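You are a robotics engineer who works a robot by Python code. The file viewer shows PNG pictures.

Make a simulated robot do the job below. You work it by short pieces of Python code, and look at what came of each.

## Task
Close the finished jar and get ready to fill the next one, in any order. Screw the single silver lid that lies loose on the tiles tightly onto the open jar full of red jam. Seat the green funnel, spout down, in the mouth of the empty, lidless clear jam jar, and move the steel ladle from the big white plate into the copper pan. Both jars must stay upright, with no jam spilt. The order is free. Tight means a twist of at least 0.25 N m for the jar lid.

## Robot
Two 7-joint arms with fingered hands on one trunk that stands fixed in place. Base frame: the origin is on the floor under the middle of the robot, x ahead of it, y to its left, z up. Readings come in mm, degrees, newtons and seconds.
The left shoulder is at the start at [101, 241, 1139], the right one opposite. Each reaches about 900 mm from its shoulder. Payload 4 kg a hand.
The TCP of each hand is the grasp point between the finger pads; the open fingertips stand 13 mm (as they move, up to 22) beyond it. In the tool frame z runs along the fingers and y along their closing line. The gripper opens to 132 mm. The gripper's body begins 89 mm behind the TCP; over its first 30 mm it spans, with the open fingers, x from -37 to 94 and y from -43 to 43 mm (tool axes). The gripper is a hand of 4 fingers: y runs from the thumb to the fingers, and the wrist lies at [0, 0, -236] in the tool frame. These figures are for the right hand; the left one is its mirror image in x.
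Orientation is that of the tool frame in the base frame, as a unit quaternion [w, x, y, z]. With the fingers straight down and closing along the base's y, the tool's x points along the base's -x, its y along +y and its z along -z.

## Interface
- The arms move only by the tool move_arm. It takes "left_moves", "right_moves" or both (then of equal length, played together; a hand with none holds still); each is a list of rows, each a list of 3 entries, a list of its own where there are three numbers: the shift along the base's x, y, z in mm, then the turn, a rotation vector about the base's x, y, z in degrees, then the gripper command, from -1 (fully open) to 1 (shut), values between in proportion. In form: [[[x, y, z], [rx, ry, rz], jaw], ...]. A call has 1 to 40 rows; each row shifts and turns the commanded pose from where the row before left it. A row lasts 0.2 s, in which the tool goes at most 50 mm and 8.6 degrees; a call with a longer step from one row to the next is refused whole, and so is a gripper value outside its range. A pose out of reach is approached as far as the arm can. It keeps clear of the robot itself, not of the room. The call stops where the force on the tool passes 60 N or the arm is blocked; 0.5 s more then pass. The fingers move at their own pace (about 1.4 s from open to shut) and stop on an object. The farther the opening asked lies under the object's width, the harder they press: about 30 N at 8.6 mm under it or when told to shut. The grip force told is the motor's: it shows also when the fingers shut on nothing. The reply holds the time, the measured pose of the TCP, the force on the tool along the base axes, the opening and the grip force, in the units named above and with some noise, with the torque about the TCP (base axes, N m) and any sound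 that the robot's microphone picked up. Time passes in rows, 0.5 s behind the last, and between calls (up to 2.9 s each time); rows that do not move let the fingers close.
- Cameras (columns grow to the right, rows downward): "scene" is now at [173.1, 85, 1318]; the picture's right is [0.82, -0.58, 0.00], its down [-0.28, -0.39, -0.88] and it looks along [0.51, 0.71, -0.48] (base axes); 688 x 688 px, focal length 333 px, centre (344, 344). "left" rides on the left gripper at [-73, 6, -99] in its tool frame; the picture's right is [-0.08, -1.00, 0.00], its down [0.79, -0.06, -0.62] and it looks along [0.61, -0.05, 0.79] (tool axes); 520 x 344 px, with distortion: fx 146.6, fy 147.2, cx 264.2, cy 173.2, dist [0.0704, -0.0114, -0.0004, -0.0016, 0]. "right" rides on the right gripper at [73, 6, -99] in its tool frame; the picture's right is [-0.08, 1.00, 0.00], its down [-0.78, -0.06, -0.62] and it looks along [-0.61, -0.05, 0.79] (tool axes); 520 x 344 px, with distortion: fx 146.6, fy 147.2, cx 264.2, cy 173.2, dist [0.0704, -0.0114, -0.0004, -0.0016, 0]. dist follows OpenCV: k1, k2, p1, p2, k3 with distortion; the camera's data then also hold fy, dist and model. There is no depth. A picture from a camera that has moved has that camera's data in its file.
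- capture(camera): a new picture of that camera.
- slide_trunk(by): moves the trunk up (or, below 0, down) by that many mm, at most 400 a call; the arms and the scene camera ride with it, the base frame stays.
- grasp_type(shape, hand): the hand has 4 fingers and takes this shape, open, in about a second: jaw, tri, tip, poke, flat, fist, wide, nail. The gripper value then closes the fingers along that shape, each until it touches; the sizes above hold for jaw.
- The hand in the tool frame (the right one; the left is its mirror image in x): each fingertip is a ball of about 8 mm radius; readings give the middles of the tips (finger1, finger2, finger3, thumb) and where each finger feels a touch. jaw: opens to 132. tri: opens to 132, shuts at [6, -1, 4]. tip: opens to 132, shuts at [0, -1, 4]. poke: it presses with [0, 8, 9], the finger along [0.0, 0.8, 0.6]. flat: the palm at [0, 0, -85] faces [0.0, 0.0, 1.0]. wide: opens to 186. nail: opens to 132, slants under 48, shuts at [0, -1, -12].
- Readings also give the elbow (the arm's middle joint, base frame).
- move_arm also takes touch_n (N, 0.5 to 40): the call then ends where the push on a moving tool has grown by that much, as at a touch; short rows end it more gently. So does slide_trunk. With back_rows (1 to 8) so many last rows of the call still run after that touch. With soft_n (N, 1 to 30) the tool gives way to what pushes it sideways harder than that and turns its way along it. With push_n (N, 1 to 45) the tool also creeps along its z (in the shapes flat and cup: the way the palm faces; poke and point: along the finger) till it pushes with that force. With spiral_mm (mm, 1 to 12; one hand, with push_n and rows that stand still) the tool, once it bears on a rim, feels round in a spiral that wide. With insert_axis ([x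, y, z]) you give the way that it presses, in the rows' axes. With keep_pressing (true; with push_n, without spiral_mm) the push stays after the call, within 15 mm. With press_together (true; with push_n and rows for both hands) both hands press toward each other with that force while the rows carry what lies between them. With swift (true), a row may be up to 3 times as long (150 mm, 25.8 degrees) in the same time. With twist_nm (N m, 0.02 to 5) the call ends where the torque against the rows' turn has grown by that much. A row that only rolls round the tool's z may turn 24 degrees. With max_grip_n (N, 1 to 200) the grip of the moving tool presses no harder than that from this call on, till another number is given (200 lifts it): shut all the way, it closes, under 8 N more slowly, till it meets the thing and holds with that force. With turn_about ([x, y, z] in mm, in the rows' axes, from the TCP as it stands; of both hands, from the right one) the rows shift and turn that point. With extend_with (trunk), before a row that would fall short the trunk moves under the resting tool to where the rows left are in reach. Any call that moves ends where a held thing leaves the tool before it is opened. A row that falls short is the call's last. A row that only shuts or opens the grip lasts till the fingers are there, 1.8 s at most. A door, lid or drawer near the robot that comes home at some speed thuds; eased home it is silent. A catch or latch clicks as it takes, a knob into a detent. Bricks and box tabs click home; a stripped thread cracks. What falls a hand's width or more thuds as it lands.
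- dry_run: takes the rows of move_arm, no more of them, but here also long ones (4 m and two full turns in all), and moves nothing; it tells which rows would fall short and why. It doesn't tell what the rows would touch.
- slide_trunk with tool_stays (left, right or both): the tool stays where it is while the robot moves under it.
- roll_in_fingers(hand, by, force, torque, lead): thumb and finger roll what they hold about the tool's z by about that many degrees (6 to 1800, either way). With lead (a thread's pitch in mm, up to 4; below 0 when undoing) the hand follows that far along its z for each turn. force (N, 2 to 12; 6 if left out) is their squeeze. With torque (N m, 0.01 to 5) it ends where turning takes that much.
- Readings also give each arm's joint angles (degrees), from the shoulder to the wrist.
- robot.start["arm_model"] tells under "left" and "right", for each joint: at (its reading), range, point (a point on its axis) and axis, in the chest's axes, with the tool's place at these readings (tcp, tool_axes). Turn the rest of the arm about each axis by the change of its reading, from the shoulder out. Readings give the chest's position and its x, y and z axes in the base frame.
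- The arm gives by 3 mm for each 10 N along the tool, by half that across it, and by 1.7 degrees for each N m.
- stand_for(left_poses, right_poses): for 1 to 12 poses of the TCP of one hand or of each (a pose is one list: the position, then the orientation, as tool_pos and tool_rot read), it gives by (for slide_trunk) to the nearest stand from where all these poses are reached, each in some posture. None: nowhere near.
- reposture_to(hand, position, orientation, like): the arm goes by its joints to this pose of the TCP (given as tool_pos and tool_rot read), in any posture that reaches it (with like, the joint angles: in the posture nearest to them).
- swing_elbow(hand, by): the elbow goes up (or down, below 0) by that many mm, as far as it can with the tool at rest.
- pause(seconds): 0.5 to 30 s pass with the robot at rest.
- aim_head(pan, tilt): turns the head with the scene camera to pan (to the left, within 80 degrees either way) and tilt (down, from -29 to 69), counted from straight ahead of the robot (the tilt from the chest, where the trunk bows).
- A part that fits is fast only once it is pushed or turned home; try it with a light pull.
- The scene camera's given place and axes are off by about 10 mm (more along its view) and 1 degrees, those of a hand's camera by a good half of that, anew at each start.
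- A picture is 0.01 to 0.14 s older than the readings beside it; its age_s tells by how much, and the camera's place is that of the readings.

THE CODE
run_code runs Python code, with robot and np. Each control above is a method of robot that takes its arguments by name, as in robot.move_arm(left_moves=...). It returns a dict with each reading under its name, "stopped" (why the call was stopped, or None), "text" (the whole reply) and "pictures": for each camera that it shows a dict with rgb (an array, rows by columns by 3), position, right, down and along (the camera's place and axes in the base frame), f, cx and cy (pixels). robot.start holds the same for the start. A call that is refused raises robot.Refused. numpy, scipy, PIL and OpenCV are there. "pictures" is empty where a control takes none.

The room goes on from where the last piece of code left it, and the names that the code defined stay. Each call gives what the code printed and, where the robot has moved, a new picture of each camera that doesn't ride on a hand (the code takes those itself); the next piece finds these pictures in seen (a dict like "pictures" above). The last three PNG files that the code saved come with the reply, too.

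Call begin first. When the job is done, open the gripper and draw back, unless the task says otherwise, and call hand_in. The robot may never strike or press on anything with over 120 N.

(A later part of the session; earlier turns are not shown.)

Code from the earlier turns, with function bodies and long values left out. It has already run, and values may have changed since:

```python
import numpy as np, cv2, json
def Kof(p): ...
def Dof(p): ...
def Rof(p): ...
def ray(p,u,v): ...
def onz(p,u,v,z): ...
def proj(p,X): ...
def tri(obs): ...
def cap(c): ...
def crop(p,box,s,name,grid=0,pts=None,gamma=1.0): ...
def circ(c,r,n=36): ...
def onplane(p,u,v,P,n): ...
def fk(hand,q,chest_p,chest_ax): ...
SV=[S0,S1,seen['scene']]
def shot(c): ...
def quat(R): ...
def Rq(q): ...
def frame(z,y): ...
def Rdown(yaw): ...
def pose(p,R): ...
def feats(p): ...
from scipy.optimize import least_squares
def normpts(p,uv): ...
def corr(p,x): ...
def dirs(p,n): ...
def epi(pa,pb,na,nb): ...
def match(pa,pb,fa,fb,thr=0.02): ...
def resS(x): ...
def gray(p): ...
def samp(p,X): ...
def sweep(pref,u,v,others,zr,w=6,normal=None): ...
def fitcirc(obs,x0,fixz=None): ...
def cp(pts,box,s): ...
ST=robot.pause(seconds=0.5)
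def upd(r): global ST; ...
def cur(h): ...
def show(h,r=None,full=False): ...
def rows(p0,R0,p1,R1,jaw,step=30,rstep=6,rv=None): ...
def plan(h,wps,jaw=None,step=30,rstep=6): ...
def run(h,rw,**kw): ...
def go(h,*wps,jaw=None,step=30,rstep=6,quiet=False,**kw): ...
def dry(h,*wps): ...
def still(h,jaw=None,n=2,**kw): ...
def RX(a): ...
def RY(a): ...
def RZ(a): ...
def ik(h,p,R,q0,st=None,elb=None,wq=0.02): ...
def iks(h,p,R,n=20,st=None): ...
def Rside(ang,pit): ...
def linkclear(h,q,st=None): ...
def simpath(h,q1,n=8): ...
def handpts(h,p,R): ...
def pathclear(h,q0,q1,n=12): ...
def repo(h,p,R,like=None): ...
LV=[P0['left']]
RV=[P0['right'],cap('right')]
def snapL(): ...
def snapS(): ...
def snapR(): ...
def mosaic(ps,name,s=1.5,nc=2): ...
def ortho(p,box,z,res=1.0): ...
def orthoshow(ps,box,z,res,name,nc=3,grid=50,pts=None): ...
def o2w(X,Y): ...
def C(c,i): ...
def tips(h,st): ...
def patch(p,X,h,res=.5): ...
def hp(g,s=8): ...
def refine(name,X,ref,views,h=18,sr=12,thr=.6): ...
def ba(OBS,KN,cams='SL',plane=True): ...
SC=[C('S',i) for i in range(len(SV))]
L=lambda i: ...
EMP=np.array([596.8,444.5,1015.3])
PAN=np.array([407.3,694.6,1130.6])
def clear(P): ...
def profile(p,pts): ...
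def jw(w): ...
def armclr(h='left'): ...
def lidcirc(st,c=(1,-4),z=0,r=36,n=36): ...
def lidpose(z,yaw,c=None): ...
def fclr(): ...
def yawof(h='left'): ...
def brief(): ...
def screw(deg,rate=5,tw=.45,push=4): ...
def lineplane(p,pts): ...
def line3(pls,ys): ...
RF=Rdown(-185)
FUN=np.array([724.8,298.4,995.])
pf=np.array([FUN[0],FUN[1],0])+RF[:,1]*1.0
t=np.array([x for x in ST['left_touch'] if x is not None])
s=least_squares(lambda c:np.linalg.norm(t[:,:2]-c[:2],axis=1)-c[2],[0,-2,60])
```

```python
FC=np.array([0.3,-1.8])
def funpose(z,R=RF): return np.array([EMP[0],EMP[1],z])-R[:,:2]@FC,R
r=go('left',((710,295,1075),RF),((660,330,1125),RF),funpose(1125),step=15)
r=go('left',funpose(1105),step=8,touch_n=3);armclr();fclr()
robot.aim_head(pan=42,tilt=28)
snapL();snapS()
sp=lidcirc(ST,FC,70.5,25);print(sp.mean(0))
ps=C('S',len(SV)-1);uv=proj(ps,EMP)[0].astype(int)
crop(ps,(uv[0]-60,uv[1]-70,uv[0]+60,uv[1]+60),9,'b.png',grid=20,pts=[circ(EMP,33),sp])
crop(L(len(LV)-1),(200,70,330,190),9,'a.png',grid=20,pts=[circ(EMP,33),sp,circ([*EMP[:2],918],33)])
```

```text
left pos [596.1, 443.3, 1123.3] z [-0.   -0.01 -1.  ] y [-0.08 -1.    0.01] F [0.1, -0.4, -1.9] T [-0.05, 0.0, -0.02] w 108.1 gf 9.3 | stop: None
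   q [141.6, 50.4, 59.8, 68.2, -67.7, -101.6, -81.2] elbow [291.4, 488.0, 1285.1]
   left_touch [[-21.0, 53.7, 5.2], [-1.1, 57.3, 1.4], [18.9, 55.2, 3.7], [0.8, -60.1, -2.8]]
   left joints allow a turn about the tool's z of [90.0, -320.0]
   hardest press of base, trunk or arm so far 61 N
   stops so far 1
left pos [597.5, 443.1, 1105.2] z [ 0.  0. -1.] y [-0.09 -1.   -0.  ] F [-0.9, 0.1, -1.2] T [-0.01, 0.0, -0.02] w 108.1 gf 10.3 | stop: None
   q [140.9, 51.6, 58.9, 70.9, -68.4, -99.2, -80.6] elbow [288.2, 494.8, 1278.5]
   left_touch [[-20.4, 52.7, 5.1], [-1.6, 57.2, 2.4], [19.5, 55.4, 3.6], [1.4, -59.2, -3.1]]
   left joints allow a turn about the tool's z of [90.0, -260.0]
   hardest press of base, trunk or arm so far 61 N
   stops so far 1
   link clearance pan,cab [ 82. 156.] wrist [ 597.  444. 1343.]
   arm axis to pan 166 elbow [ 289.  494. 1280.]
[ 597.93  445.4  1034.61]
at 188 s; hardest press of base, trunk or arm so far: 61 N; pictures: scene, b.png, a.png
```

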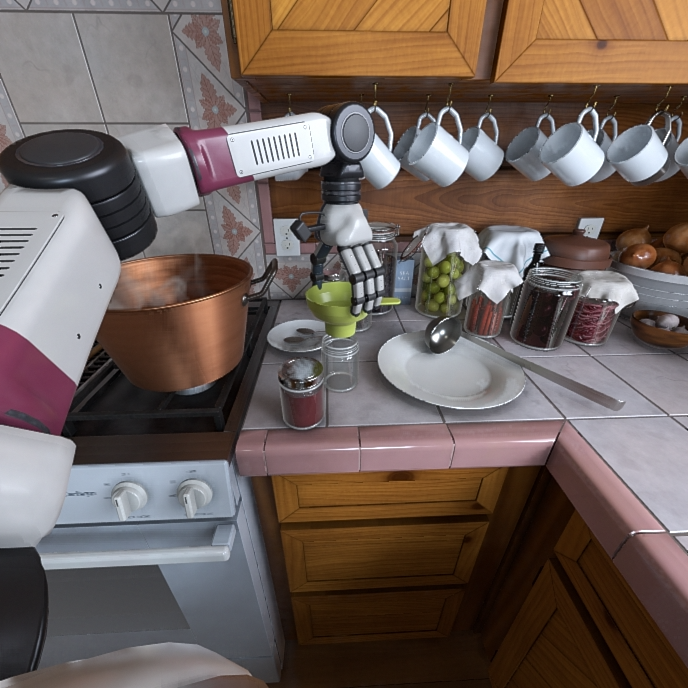

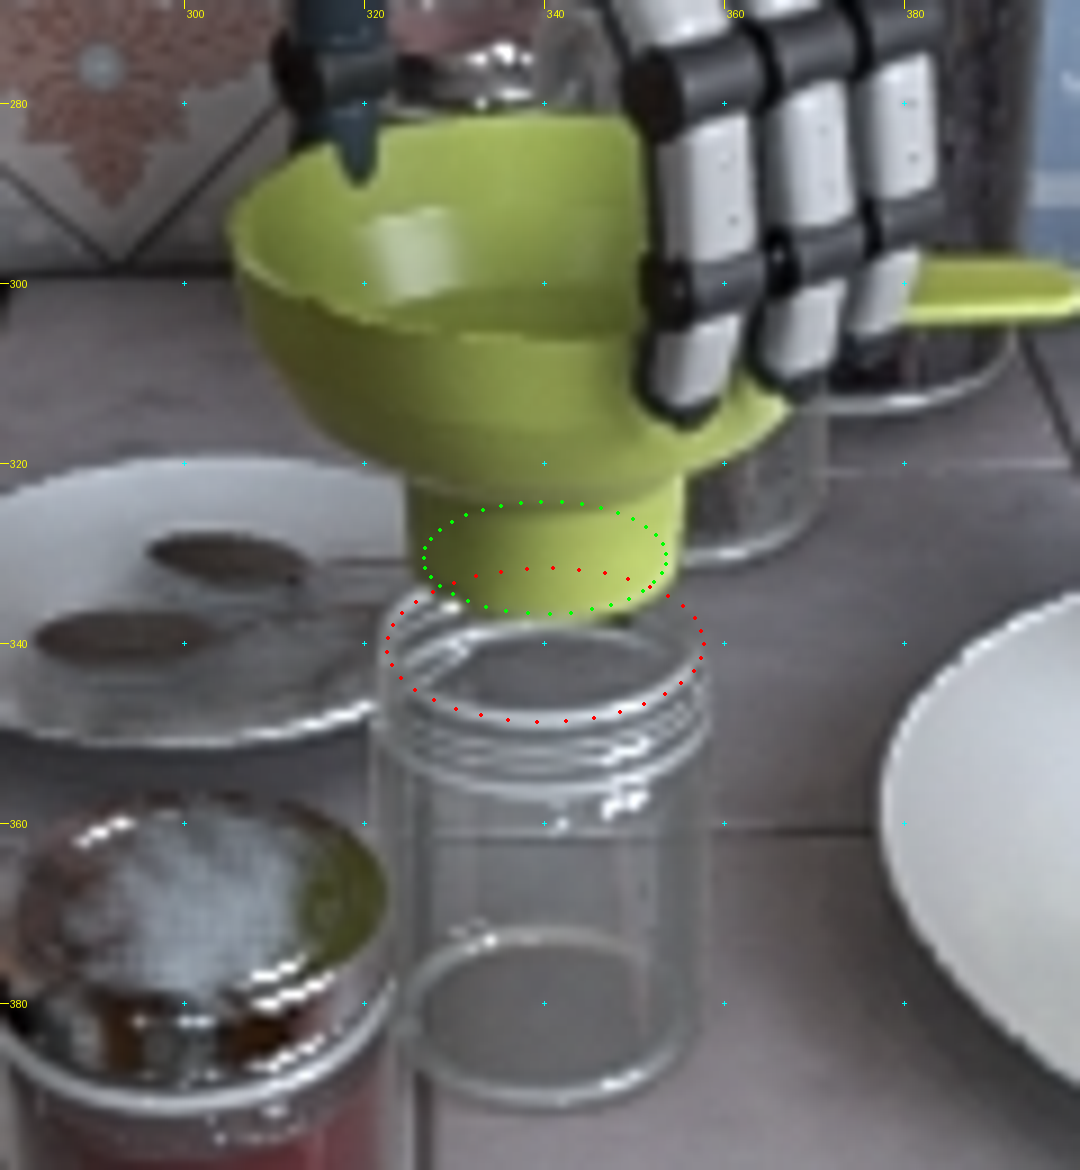

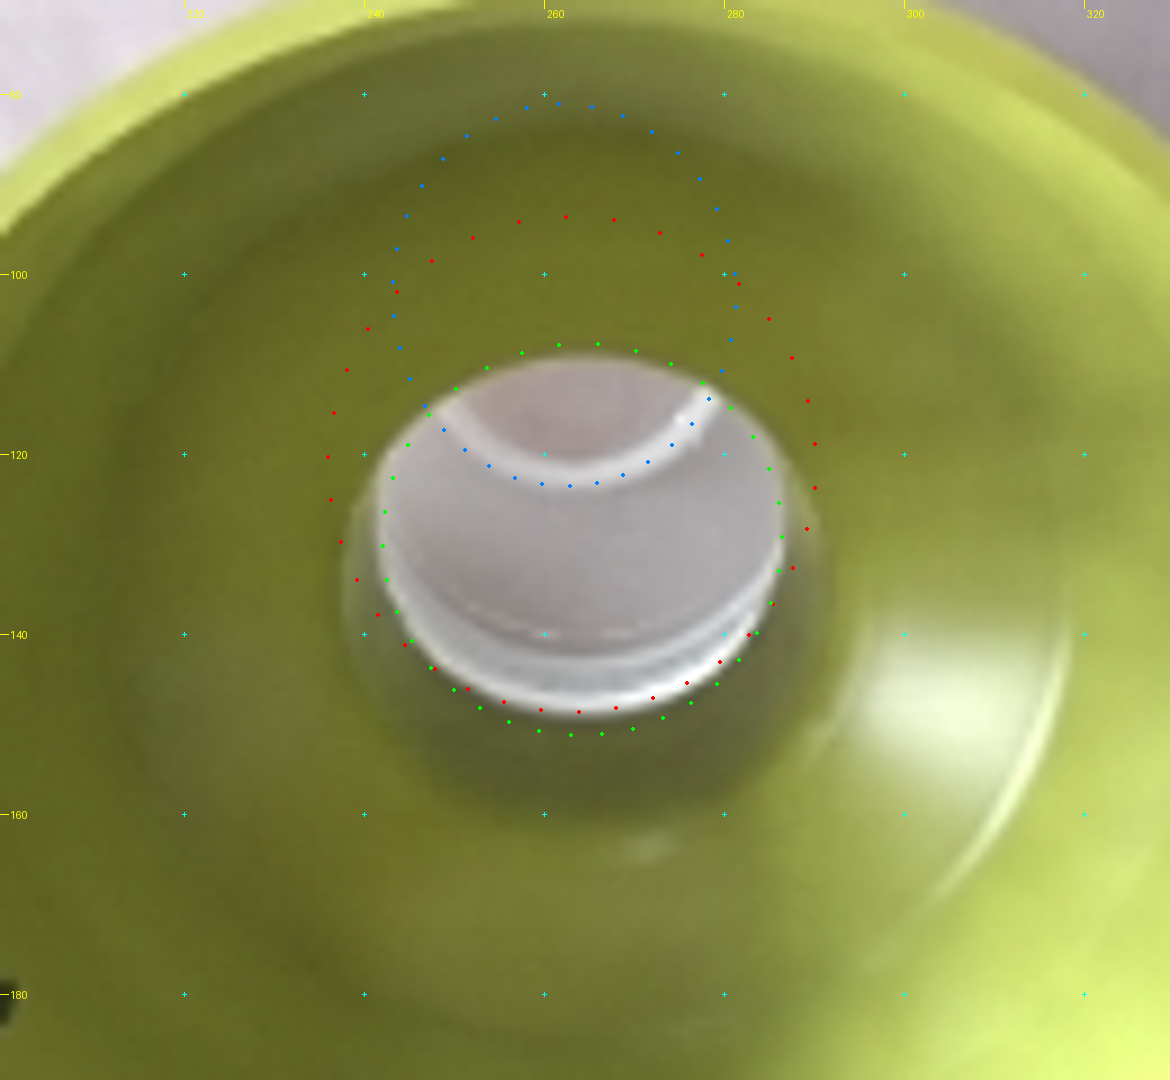

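```python
r=run('left',[[[-0.15,-0.1,-4],[0,0,0],1.0]]*6+[[[0,0,-2],[0,0,0],1.0]]*16,touch_n=2.5);show('left');fclr()
snapL();snapS();show('left',full=True)
ps=C('S',len(SV)-1);uv=proj(ps,EMP)[0].astype(int)
crop(ps,(uv[0]-60,uv[1]-60,uv[0]+60,uv[1]+60),9,'b.png',grid=20,pts=[circ(EMP,33)])
```

```text
left pos [596.2, 441.4, 1086.5] z [-0.    0.01 -1.  ] y [-0.09 -1.   -0.01] F [0.2, -0.3, 0.8] T [-0.02, 0.02, -0.02] w 108.1 gf 10.1 | stop: stopped in row 7 (left hand): the force on the tool changed by as much as was asked; the commanded pose now lies on the row's line, as far along as the tool got
   q [138.9, 52.9, 60.0, 73.4, -69.8, -98.0, -79.1] elbow [290.6, 497.8, 1268.9]
   left_touch [[-20.8, 53.1, 5.0], [-1.3, 57.4, 0.6], [19.9, 55.2, 3.9], [0.1, -59.4, -2.2]]
   left joints allow a turn about the tool's z of [90.0, -320.0]
   hardest press of base, trunk or arm so far 61 N
   stops so far 1
   stopped in row 7 (left hand) the force on the tool changed by as much as was asked; the commanded pose now lies on the row's line, as far along as the tool got
   arm axis to pan 155 elbow [ 289.  499. 1270.]
left pos [596.4, 442.9, 1086.9] z [ 0.    0.01 -1.  ] y [-0.09 -1.   -0.01] F [0.5, -0.2, 0.3] T [-0.02, 0.0, 0.0] w 108.2 gf 9.8 | stop: None
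   q [139.0, 53.0, 60.0, 73.6, -69.9, -98.0, -79.1] elbow [286.4, 501.2, 1269.3]
   left_mean force [0.18, -0.16, 1.06]
   left_fingertips [[-23.5, 59.0, 5.2], [-0.2, 63.5, 6.3], [22.9, 58.7, 5.8], [0.4, -66.5, 3.9]]
   left_touch [[-20.9, 53.5, 4.8], [-0.9, 56.5, 1.3], [20.4, 55.2, 3.8], [1.0, -59.4, -2.8]]
   hardest press of base, trunk or arm so far 61 N
   stops so far 1
at 190 s; hardest press of base, trunk or arm so far: 61 N; pictures: scene, b.png
```

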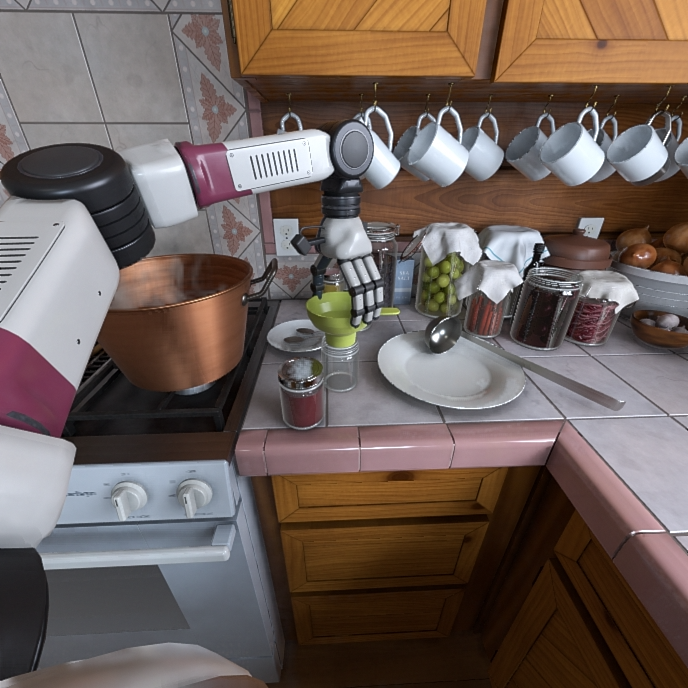

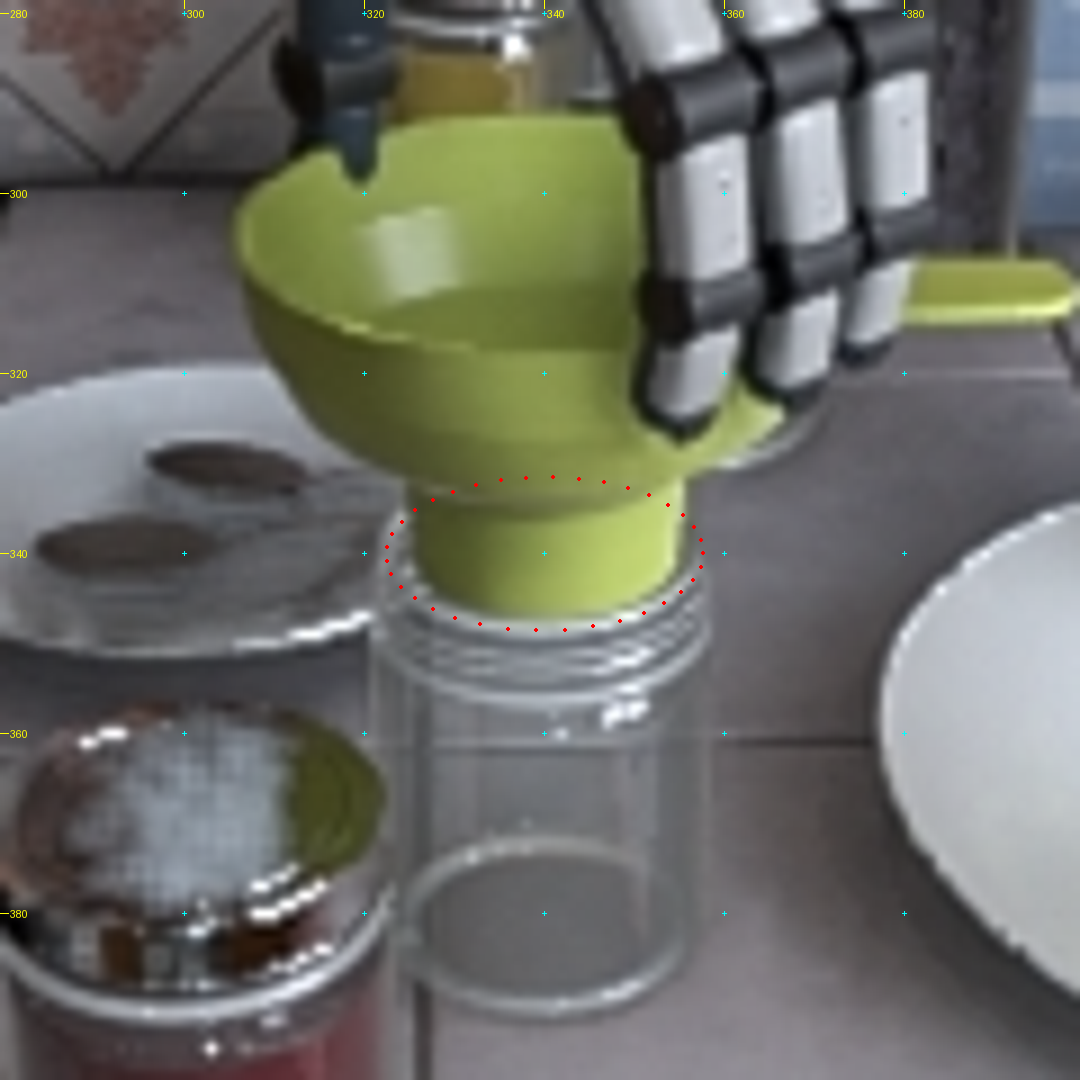

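```python
sp=lidcirc(ST,FC,70.5,25);print(sp.mean(0))
crop(L(len(LV)-1),(220,85,310,165),13,'a.png',grid=10,pts=[circ(EMP,30),sp,circ([*EMP[:2],918],33)])
snapR()
uv=proj(RV[-1],EMP)[0].astype(int);print(uv)
crop(RV[-1],(uv[0]-40,max(0,uv[1]-40),uv[0]+40,uv[1]+40),10,'b.png',grid=10)
```

```text
[ 596.88  445.09 1016.41]
[115  76]
at 190 s; hardest press of base, trunk or arm so far: 61 N; pictures: a.png, b.png
```

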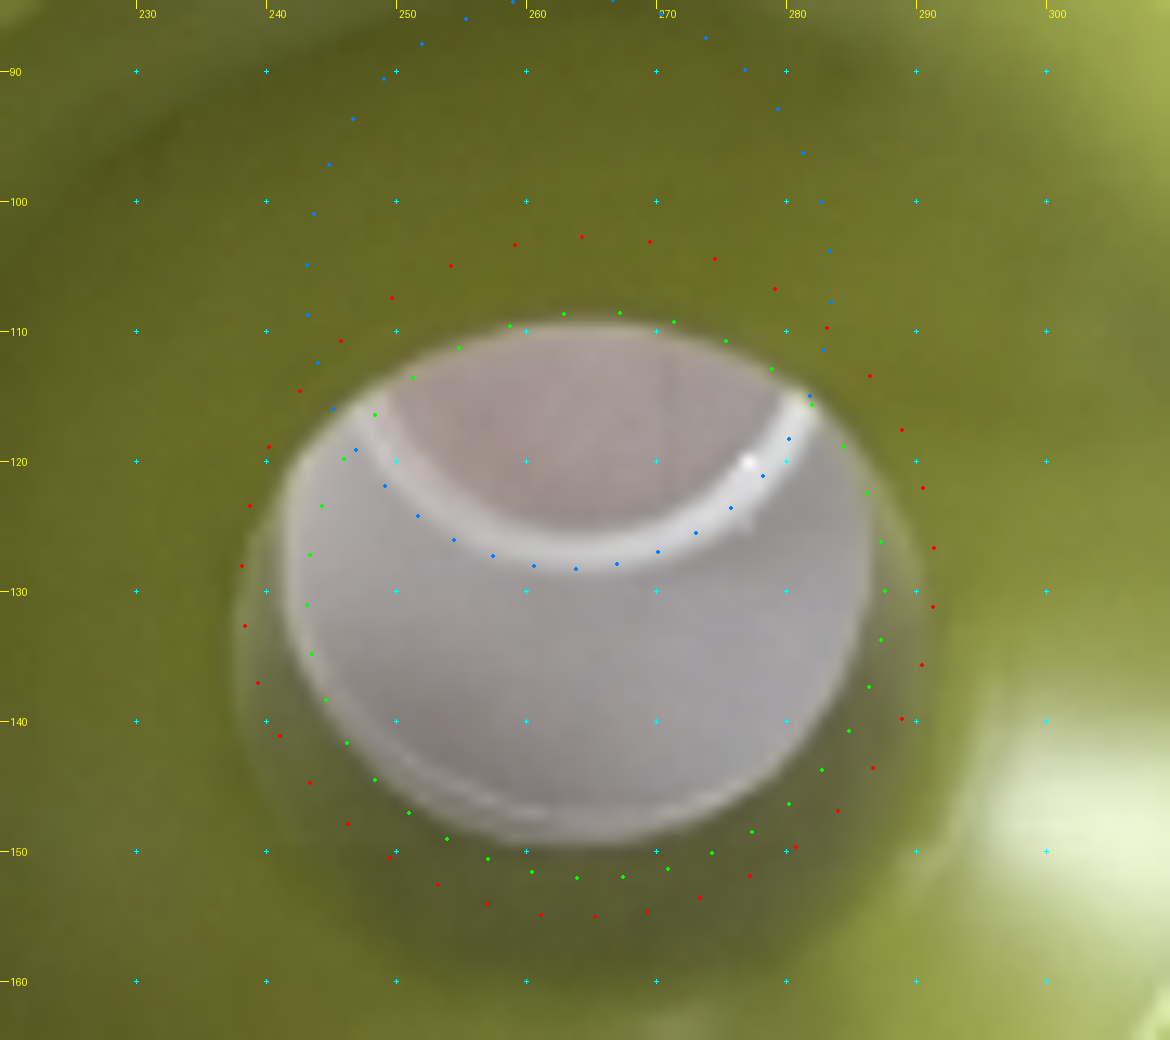

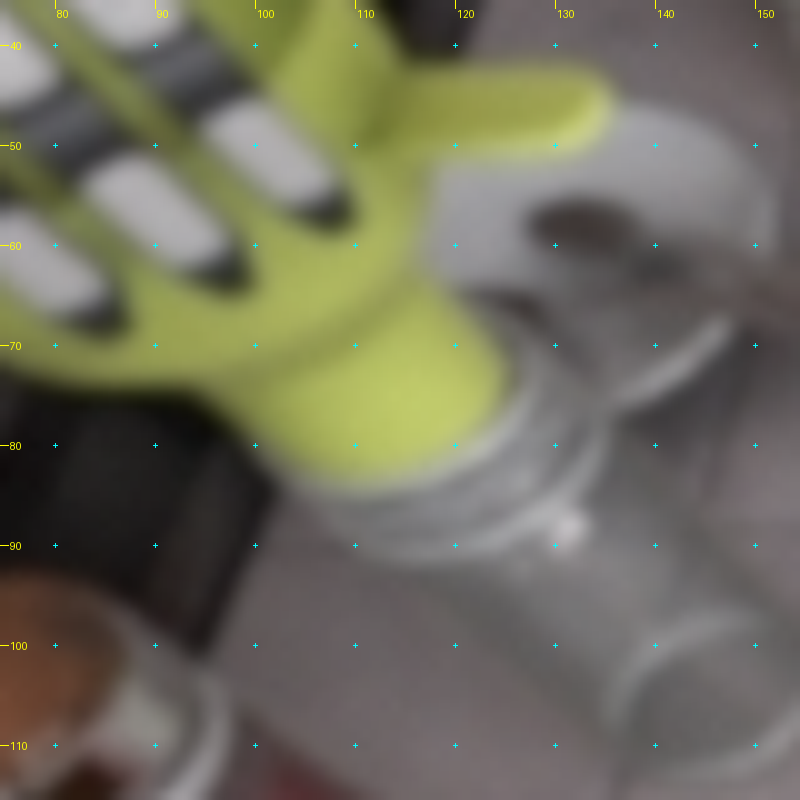

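```python
r=run('left',[[[0,0,2],[0,0,0],1.0],[[1.7,1.7,0],[0,0,0],1.0],[[0,0,0],[0,0,0],1.0]]);show('left')
r=run('left',[[[0,0,-1.5],[0,0,0],1.0]]*24,touch_n=2.5);show('left');fclr()
snapL();snapS();show('left',full=True)
ps=C('S',len(SV)-1);uv=proj(ps,EMP)[0].astype(int)
crop(ps,(uv[0]-60,uv[1]-60,uv[0]+60,uv[1]+60),9,'b.png',grid=20,pts=[circ(EMP,33)])
```

```text
left pos [597.8, 445.0, 1088.6] z [-0.  0. -1.] y [-0.09 -1.   -0.  ] F [0.2, 1.1, -0.3] T [-0.03, 0.02, -0.01] w 108.2 gf 9.9 | stop: None
   q [139.0, 52.7, 60.0, 72.6, -69.8, -98.2, -79.7] elbow [291.1, 497.4, 1270.8]
   left_touch [[-21.0, 53.2, 5.4], [-0.8, 57.0, 1.3], [20.2, 55.2, 4.1], [1.0, -59.8, -1.4]]
   left joints allow a turn about the tool's z of [90.0, -260.0]
   hardest press of base, trunk or arm so far 61 N
   stops so far 1
left pos [599.0, 443.7, 1060.8] z [-0.  0. -1.] y [-0.09 -1.   -0.  ] F [-0.1, 1.0, 0.6] T [-0.01, 0.0, -0.03] w 108.2 gf 10.0 | stop: stopped in row 21 (left hand): the force on the tool changed by as much as was asked; the commanded pose now lies on the row's line, as far along as the tool got
   q [137.6, 53.9, 58.6, 75.1, -70.4, -94.9, -78.9] elbow [290.4, 503.8, 1259.9]
   left_touch [[-20.8, 52.4, 5.1], [-0.7, 56.6, 0.9], [20.3, 55.3, 3.7], [0.8, -60.3, -2.4]]
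   left joints allow a turn about the tool's z of [90.0, -320.0]
   hardest press of base, trunk or arm so far 61 N
   stops so far 1
   stopped in row 21 (left hand) the force on the tool changed by as much as was asked; the commanded pose now lies on the row's line, as far along as the tool got
   arm axis to pan 145 elbow [ 288.  503. 1262.]
left pos [599.0, 443.7, 1060.8] z [-0.  0. -1.] y [-0.09 -1.   -0.  ] F [0.5, 0.4, 0.7] T [-0.02, 0.0, 0.01] w 108.2 gf 10.3 | stop: None
   q [137.6, 53.9, 58.6, 75.1, -70.4, -94.9, -78.9] elbow [290.4, 503.8, 1259.9]
   left_mean force [0.17, 0.19, 0.89]
   left_fingertips [[-23.5, 59.0, 5.2], [-0.2, 63.5, 6.3], [22.9, 58.7, 5.8], [0.4, -66.5, 3.9]]
   left_touch [[-20.8, 53.4, 4.8], [-1.5, 57.4, 1.3], [20.0, 55.0, 3.9], [1.0, -60.1, -1.4]]
   hardest press of base, trunk or arm so far 61 N
   stops so far 1
at 196 s; hardest press of base, trunk or arm so far: 61 N; pictures: scene, b.png
```

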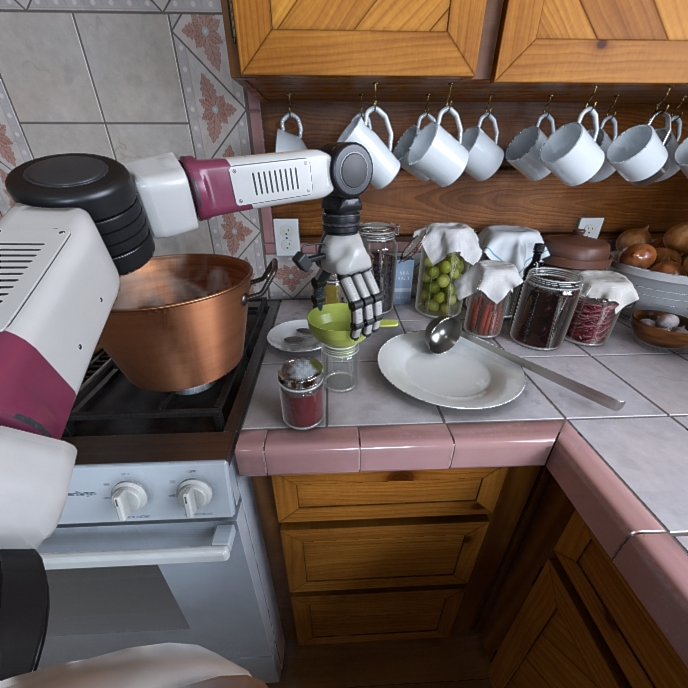

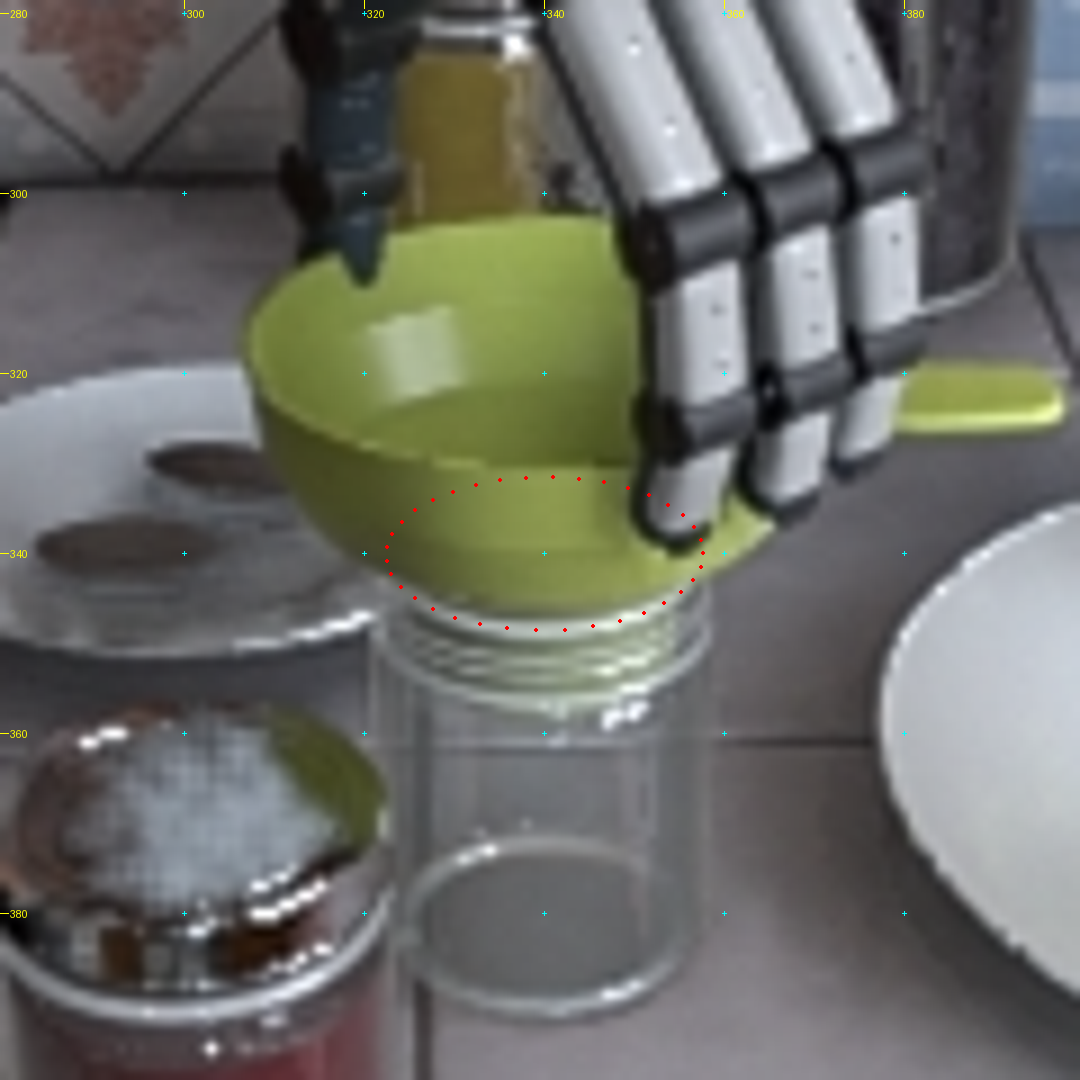

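```python
still('left',-1,3);show('left',full=True)
r=go('left',(cur('left')[0]+[0,0,40],None),step=6,touch_n=3)
snapL();il=len(LV)-1
r=go('left',((590,400,1150),None),((600,280,1150),Rdown(-140)),step=20)
snapL();snapS()
ps=C('S',len(SV)-1);uv=proj(ps,EMP)[0].astype(int)
FT_=circ([*EMP[:2],1064],60)
crop(ps,(uv[0]-70,uv[1]-60,uv[0]+70,uv[1]+90),7,'b.png',grid=20,pts=[circ(EMP,33),FT_])
crop(L(il),(130,40,410,280),4,'a.png',grid=20,pts=[FT_])
```

```text
left pos [599.0, 443.6, 1060.6] z [-0.  0. -1.] y [-0.09 -1.   -0.  ] F [-0.2, 0.2, 0.0] T [0.0, -0.01, 0.0] w 131.3 gf 0.0 | stop: None
   q [137.6, 53.9, 58.6, 75.2, -70.4, -94.9, -78.8] elbow [290.4, 503.8, 1259.9]
   left_mean force [-0.03, 0.13, 0.21]
   left_fingertips [[-22.7, 74.4, 5.5], [-0.5, 74.1, 5.1], [23.2, 74.8, 5.1], [0.3, -75.6, 2.8]]
   left joints allow a turn about the tool's z of [90.0, -320.0]
   hardest press of base, trunk or arm so far 61 N
   stops so far 1
left pos [597.9, 443.0, 1101.7] z [-0.  0. -1.] y [-0.09 -1.   -0.  ] F [0.0, -0.4, -0.2] T [-0.06, 0.0, -0.01] w 131.3 gf 0.0 | stop: None
   q [140.6, 51.5, 58.8, 71.0, -68.6, -99.1, -80.5] elbow [291.5, 492.8, 1276.4]
   left joints allow a turn about the tool's z of [90.0, -260.0]
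   hardest press of base, trunk or arm so far 61 N
   stops so far 1
left pos [602.0, 279.4, 1150.7] z [ 0.    0.01 -1.  ] y [ 0.64 -0.77 -0.01] F [-0.4, -0.5, -0.3] T [0.01, 0.05, 0.02] w 131.3 gf 0.0 | stop: None
   q [145.2, 35.9, 58.5, 75.6, -56.7, -96.7, -18.4] elbow [321.9, 419.6, 1334.0]
   left joints allow a turn about the tool's z of [160.0, -240.0]
   hardest press of base, trunk or arm so far 61 N
   stops so far 1
at 203 s; hardest press of base, trunk or arm so far: 61 N; pictures: scene, b.png, a.png
```

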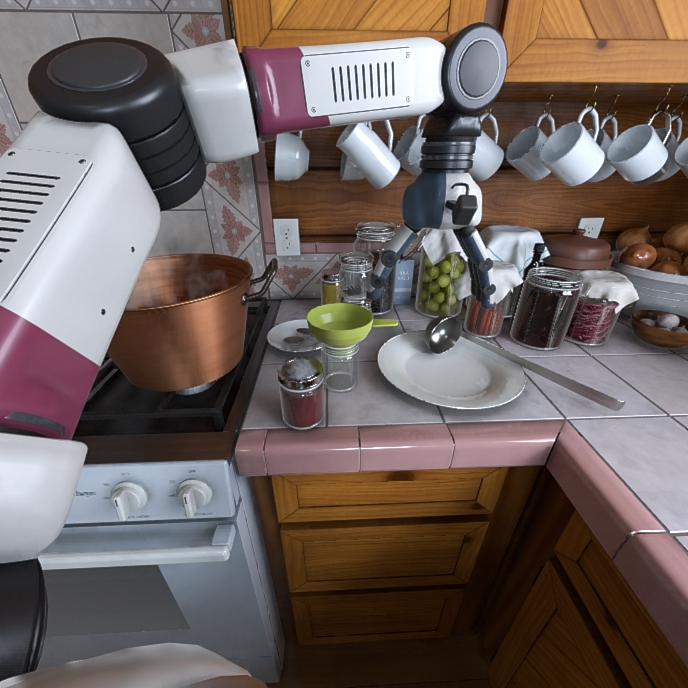

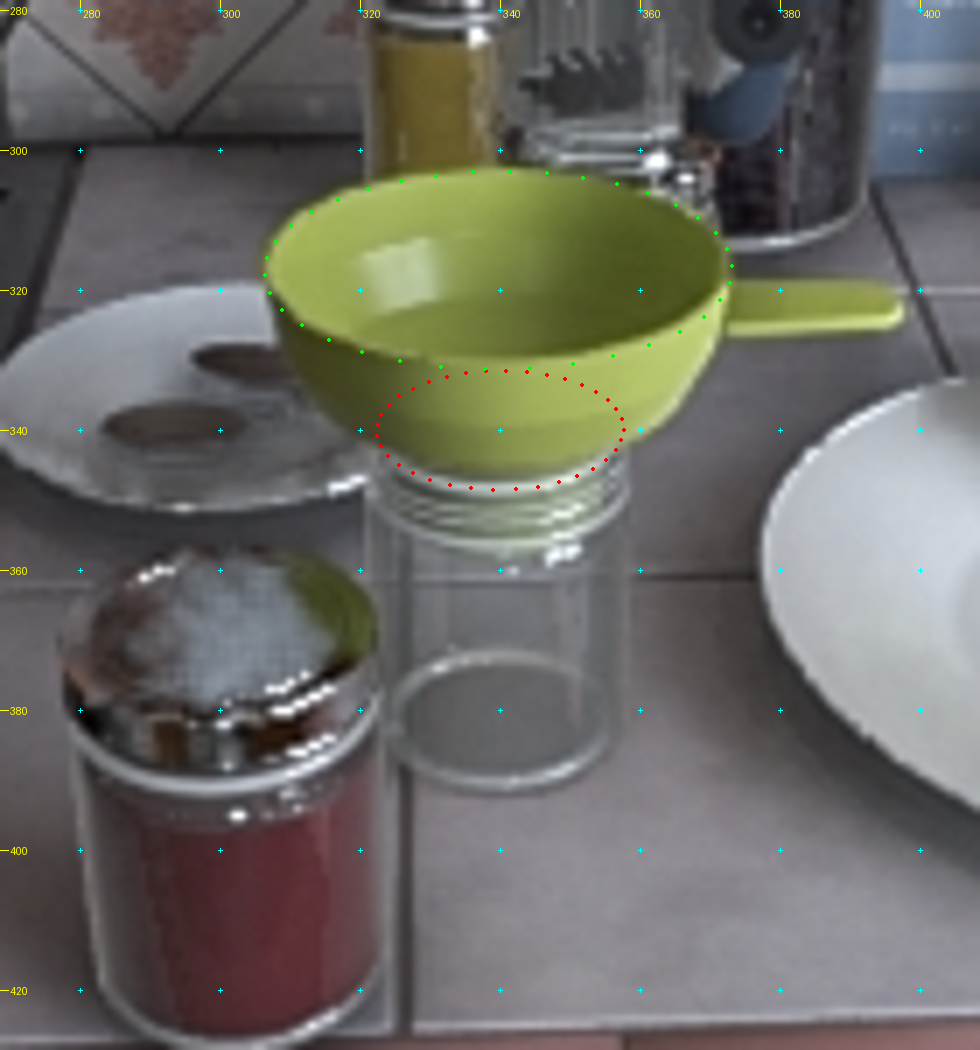

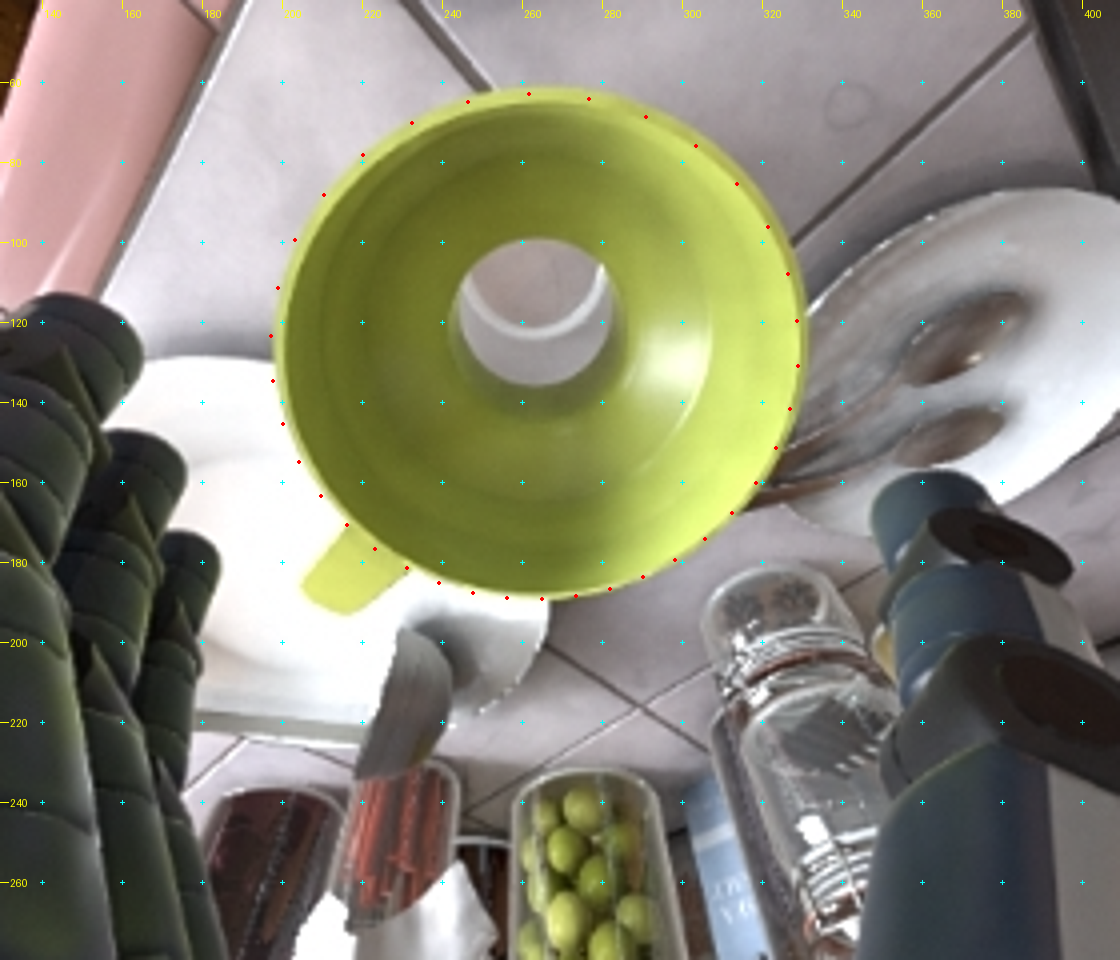

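```python
dry('right',((610,-190,1170),Rside(42,32)))
r=go('right',((610,-190,1170),Rside(42,32)),step=25)
for by in [-50,-50]:
    r=upd(robot.slide_trunk(by=by,tool_stays='both'));print(r['chest position'],r['chest axes'][0],r['trunk travel left (down, up)'],r['stopped']);show('left');show('right');fclr()
    if r['stopped']: break
```

```text
every row is in reach
right fingertips at the last pose, as now bent (base frame): [[660.0, -222.0, 1187.0], [651.0, -229.0, 1167.0], [642.0, -237.0, 1148.0], [573.0, -145.0, 1168.0]]
right pos [610.6, -191.3, 1169.4] z [ 0.63  0.57 -0.53] y [ 0.67 -0.74 -0.  ] F [-0.5, 0.2, -0.4] T [-0.03, 0.01, -0.02] w 96.7 gf 0.0 | stop: None
   q [170.4, 52.8, 30.3, 116.0, -50.9, -21.6, 83.4] elbow [202.8, -504.8, 1339.7]
   right joints allow a turn about the tool's z of [90.0, -270.0]
   hardest press of base, trunk or arm so far 61 N
   stops so far 1
[114.1, -0.8, 1096.4] [0.9451, 0.0, -0.3268] [-106.0, 245.0] None
left pos [599.8, 280.7, 1152.0] z [ 0.01  0.01 -1.  ] y [ 0.64 -0.77 -0.  ] F [0.3, 0.0, 0.6] T [0.0, -0.04, -0.03] w 131.3 gf 0.0 | stop: None
   q [157.7, 37.9, 62.9, 77.4, -55.8, -103.6, -15.8] elbow [334.3, 429.0, 1295.6]
   hardest press of base, trunk or arm so far 61 N
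   stops so far 1
right pos [609.0, -191.6, 1170.6] z [ 0.63  0.56 -0.53] y [ 0.67 -0.75 -0.  ] F [0.1, 0.6, -0.1] T [-0.01, -0.01, 0.0] w 96.7 gf 0.1 | stop: None
   q [169.4, 64.2, 56.2, 117.5, -67.2, -41.6, 99.6] elbow [235.6, -538.2, 1232.4]
   hardest press of base, trunk or arm so far 61 N
   stops so far 1
   arm axis to pan 201 elbow [ 333.  430. 1296.]
[155.1, 0.0, 1044.3] [0.8773, 0.0, -0.4799] [-56.0, 295.0] None
left pos [599.1, 281.1, 1151.6] z [ 0.01  0.01 -1.  ] y [ 0.64 -0.77  0.  ] F [-0.4, 0.6, 0.0] T [0.01, 0.02, 0.01] w 131.3 gf 0.0 | stop: None
   q [169.9, 39.1, 70.6, 76.9, -55.5, -112.6, -12.3] elbow [359.2, 437.1, 1248.6]
   hardest press of base, trunk or arm so far 61 N
   stops so far 1
right pos [608.9, -191.5, 1170.8] z [ 0.63  0.56 -0.53] y [ 0.67 -0.75 -0.  ] F [0.1, -0.5, 0.4] T [0.0, -0.03, -0.02] w 96.7 gf 0.1 | stop: None
   q [170.1, 67.0, 79.1, 116.9, -68.1, -56.3, 105.0] elbow [279.4, -547.0, 1157.2]
   hardest press of base, trunk or arm so far 61 N
   stops so far 1
   arm axis to pan 158 elbow [ 359.  435. 1250.]
at 208 s; hardest press of base, trunk or arm so far: 61 N; pictures: scene
```

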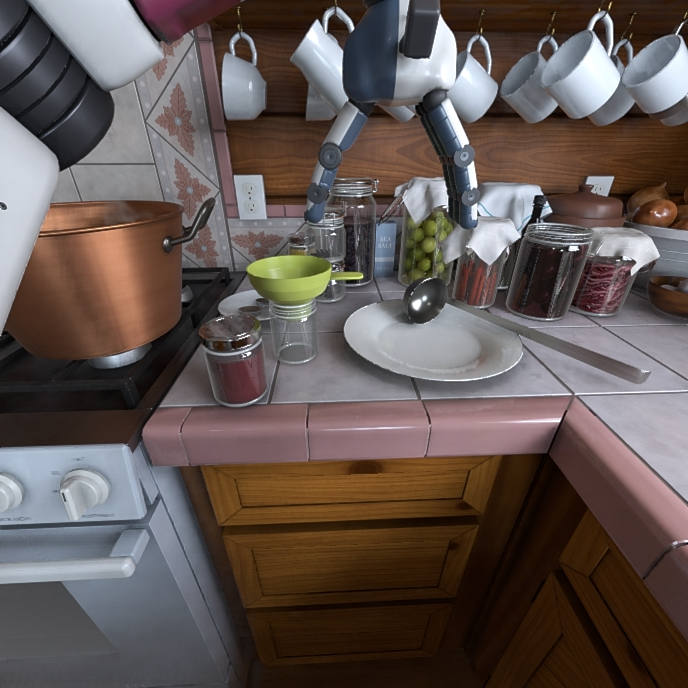

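```python
pts=cp([(365,855),(420,882),(500,890),(600,882),(700,860),(800,823),(900,762),(960,710)],(0,230),5)
for z in [950,960,970,980]: print('pan bottom',fitcirc([(SC[8],pts)],[407,695,z,110],z))
s=snapS();IS=len(SV)-1;ps=C('S',IS)
crop(ps,(390,255,660,395),5.5,'a.png',grid=20)
crop(ps,(130,180,250,270),8,'b.png',grid=20)
crop(L(0),(0,0,320,160),4.5,'c.png',grid=20,pts=[circ(PAN,153.5),circ([*PAN[:2],1040],130)])
```

```text
pan bottom (array([411.67, 704.27, 950.  , 108.6 ]), np.float64(0.5359959899499218))
pan bottom (array([406.11, 686.57, 960.  , 105.63]), np.float64(0.5359959915213987))
pan bottom (array([400.54, 668.88, 970.  , 102.65]), np.float64(0.535995991880085))
pan bottom (array([394.98, 651.18, 980.  ,  99.67]), np.float64(0.5359959937960443))
at 208 s; hardest press of base, trunk or arm so far: 61 N; pictures: a.png, b.png, c.png
```

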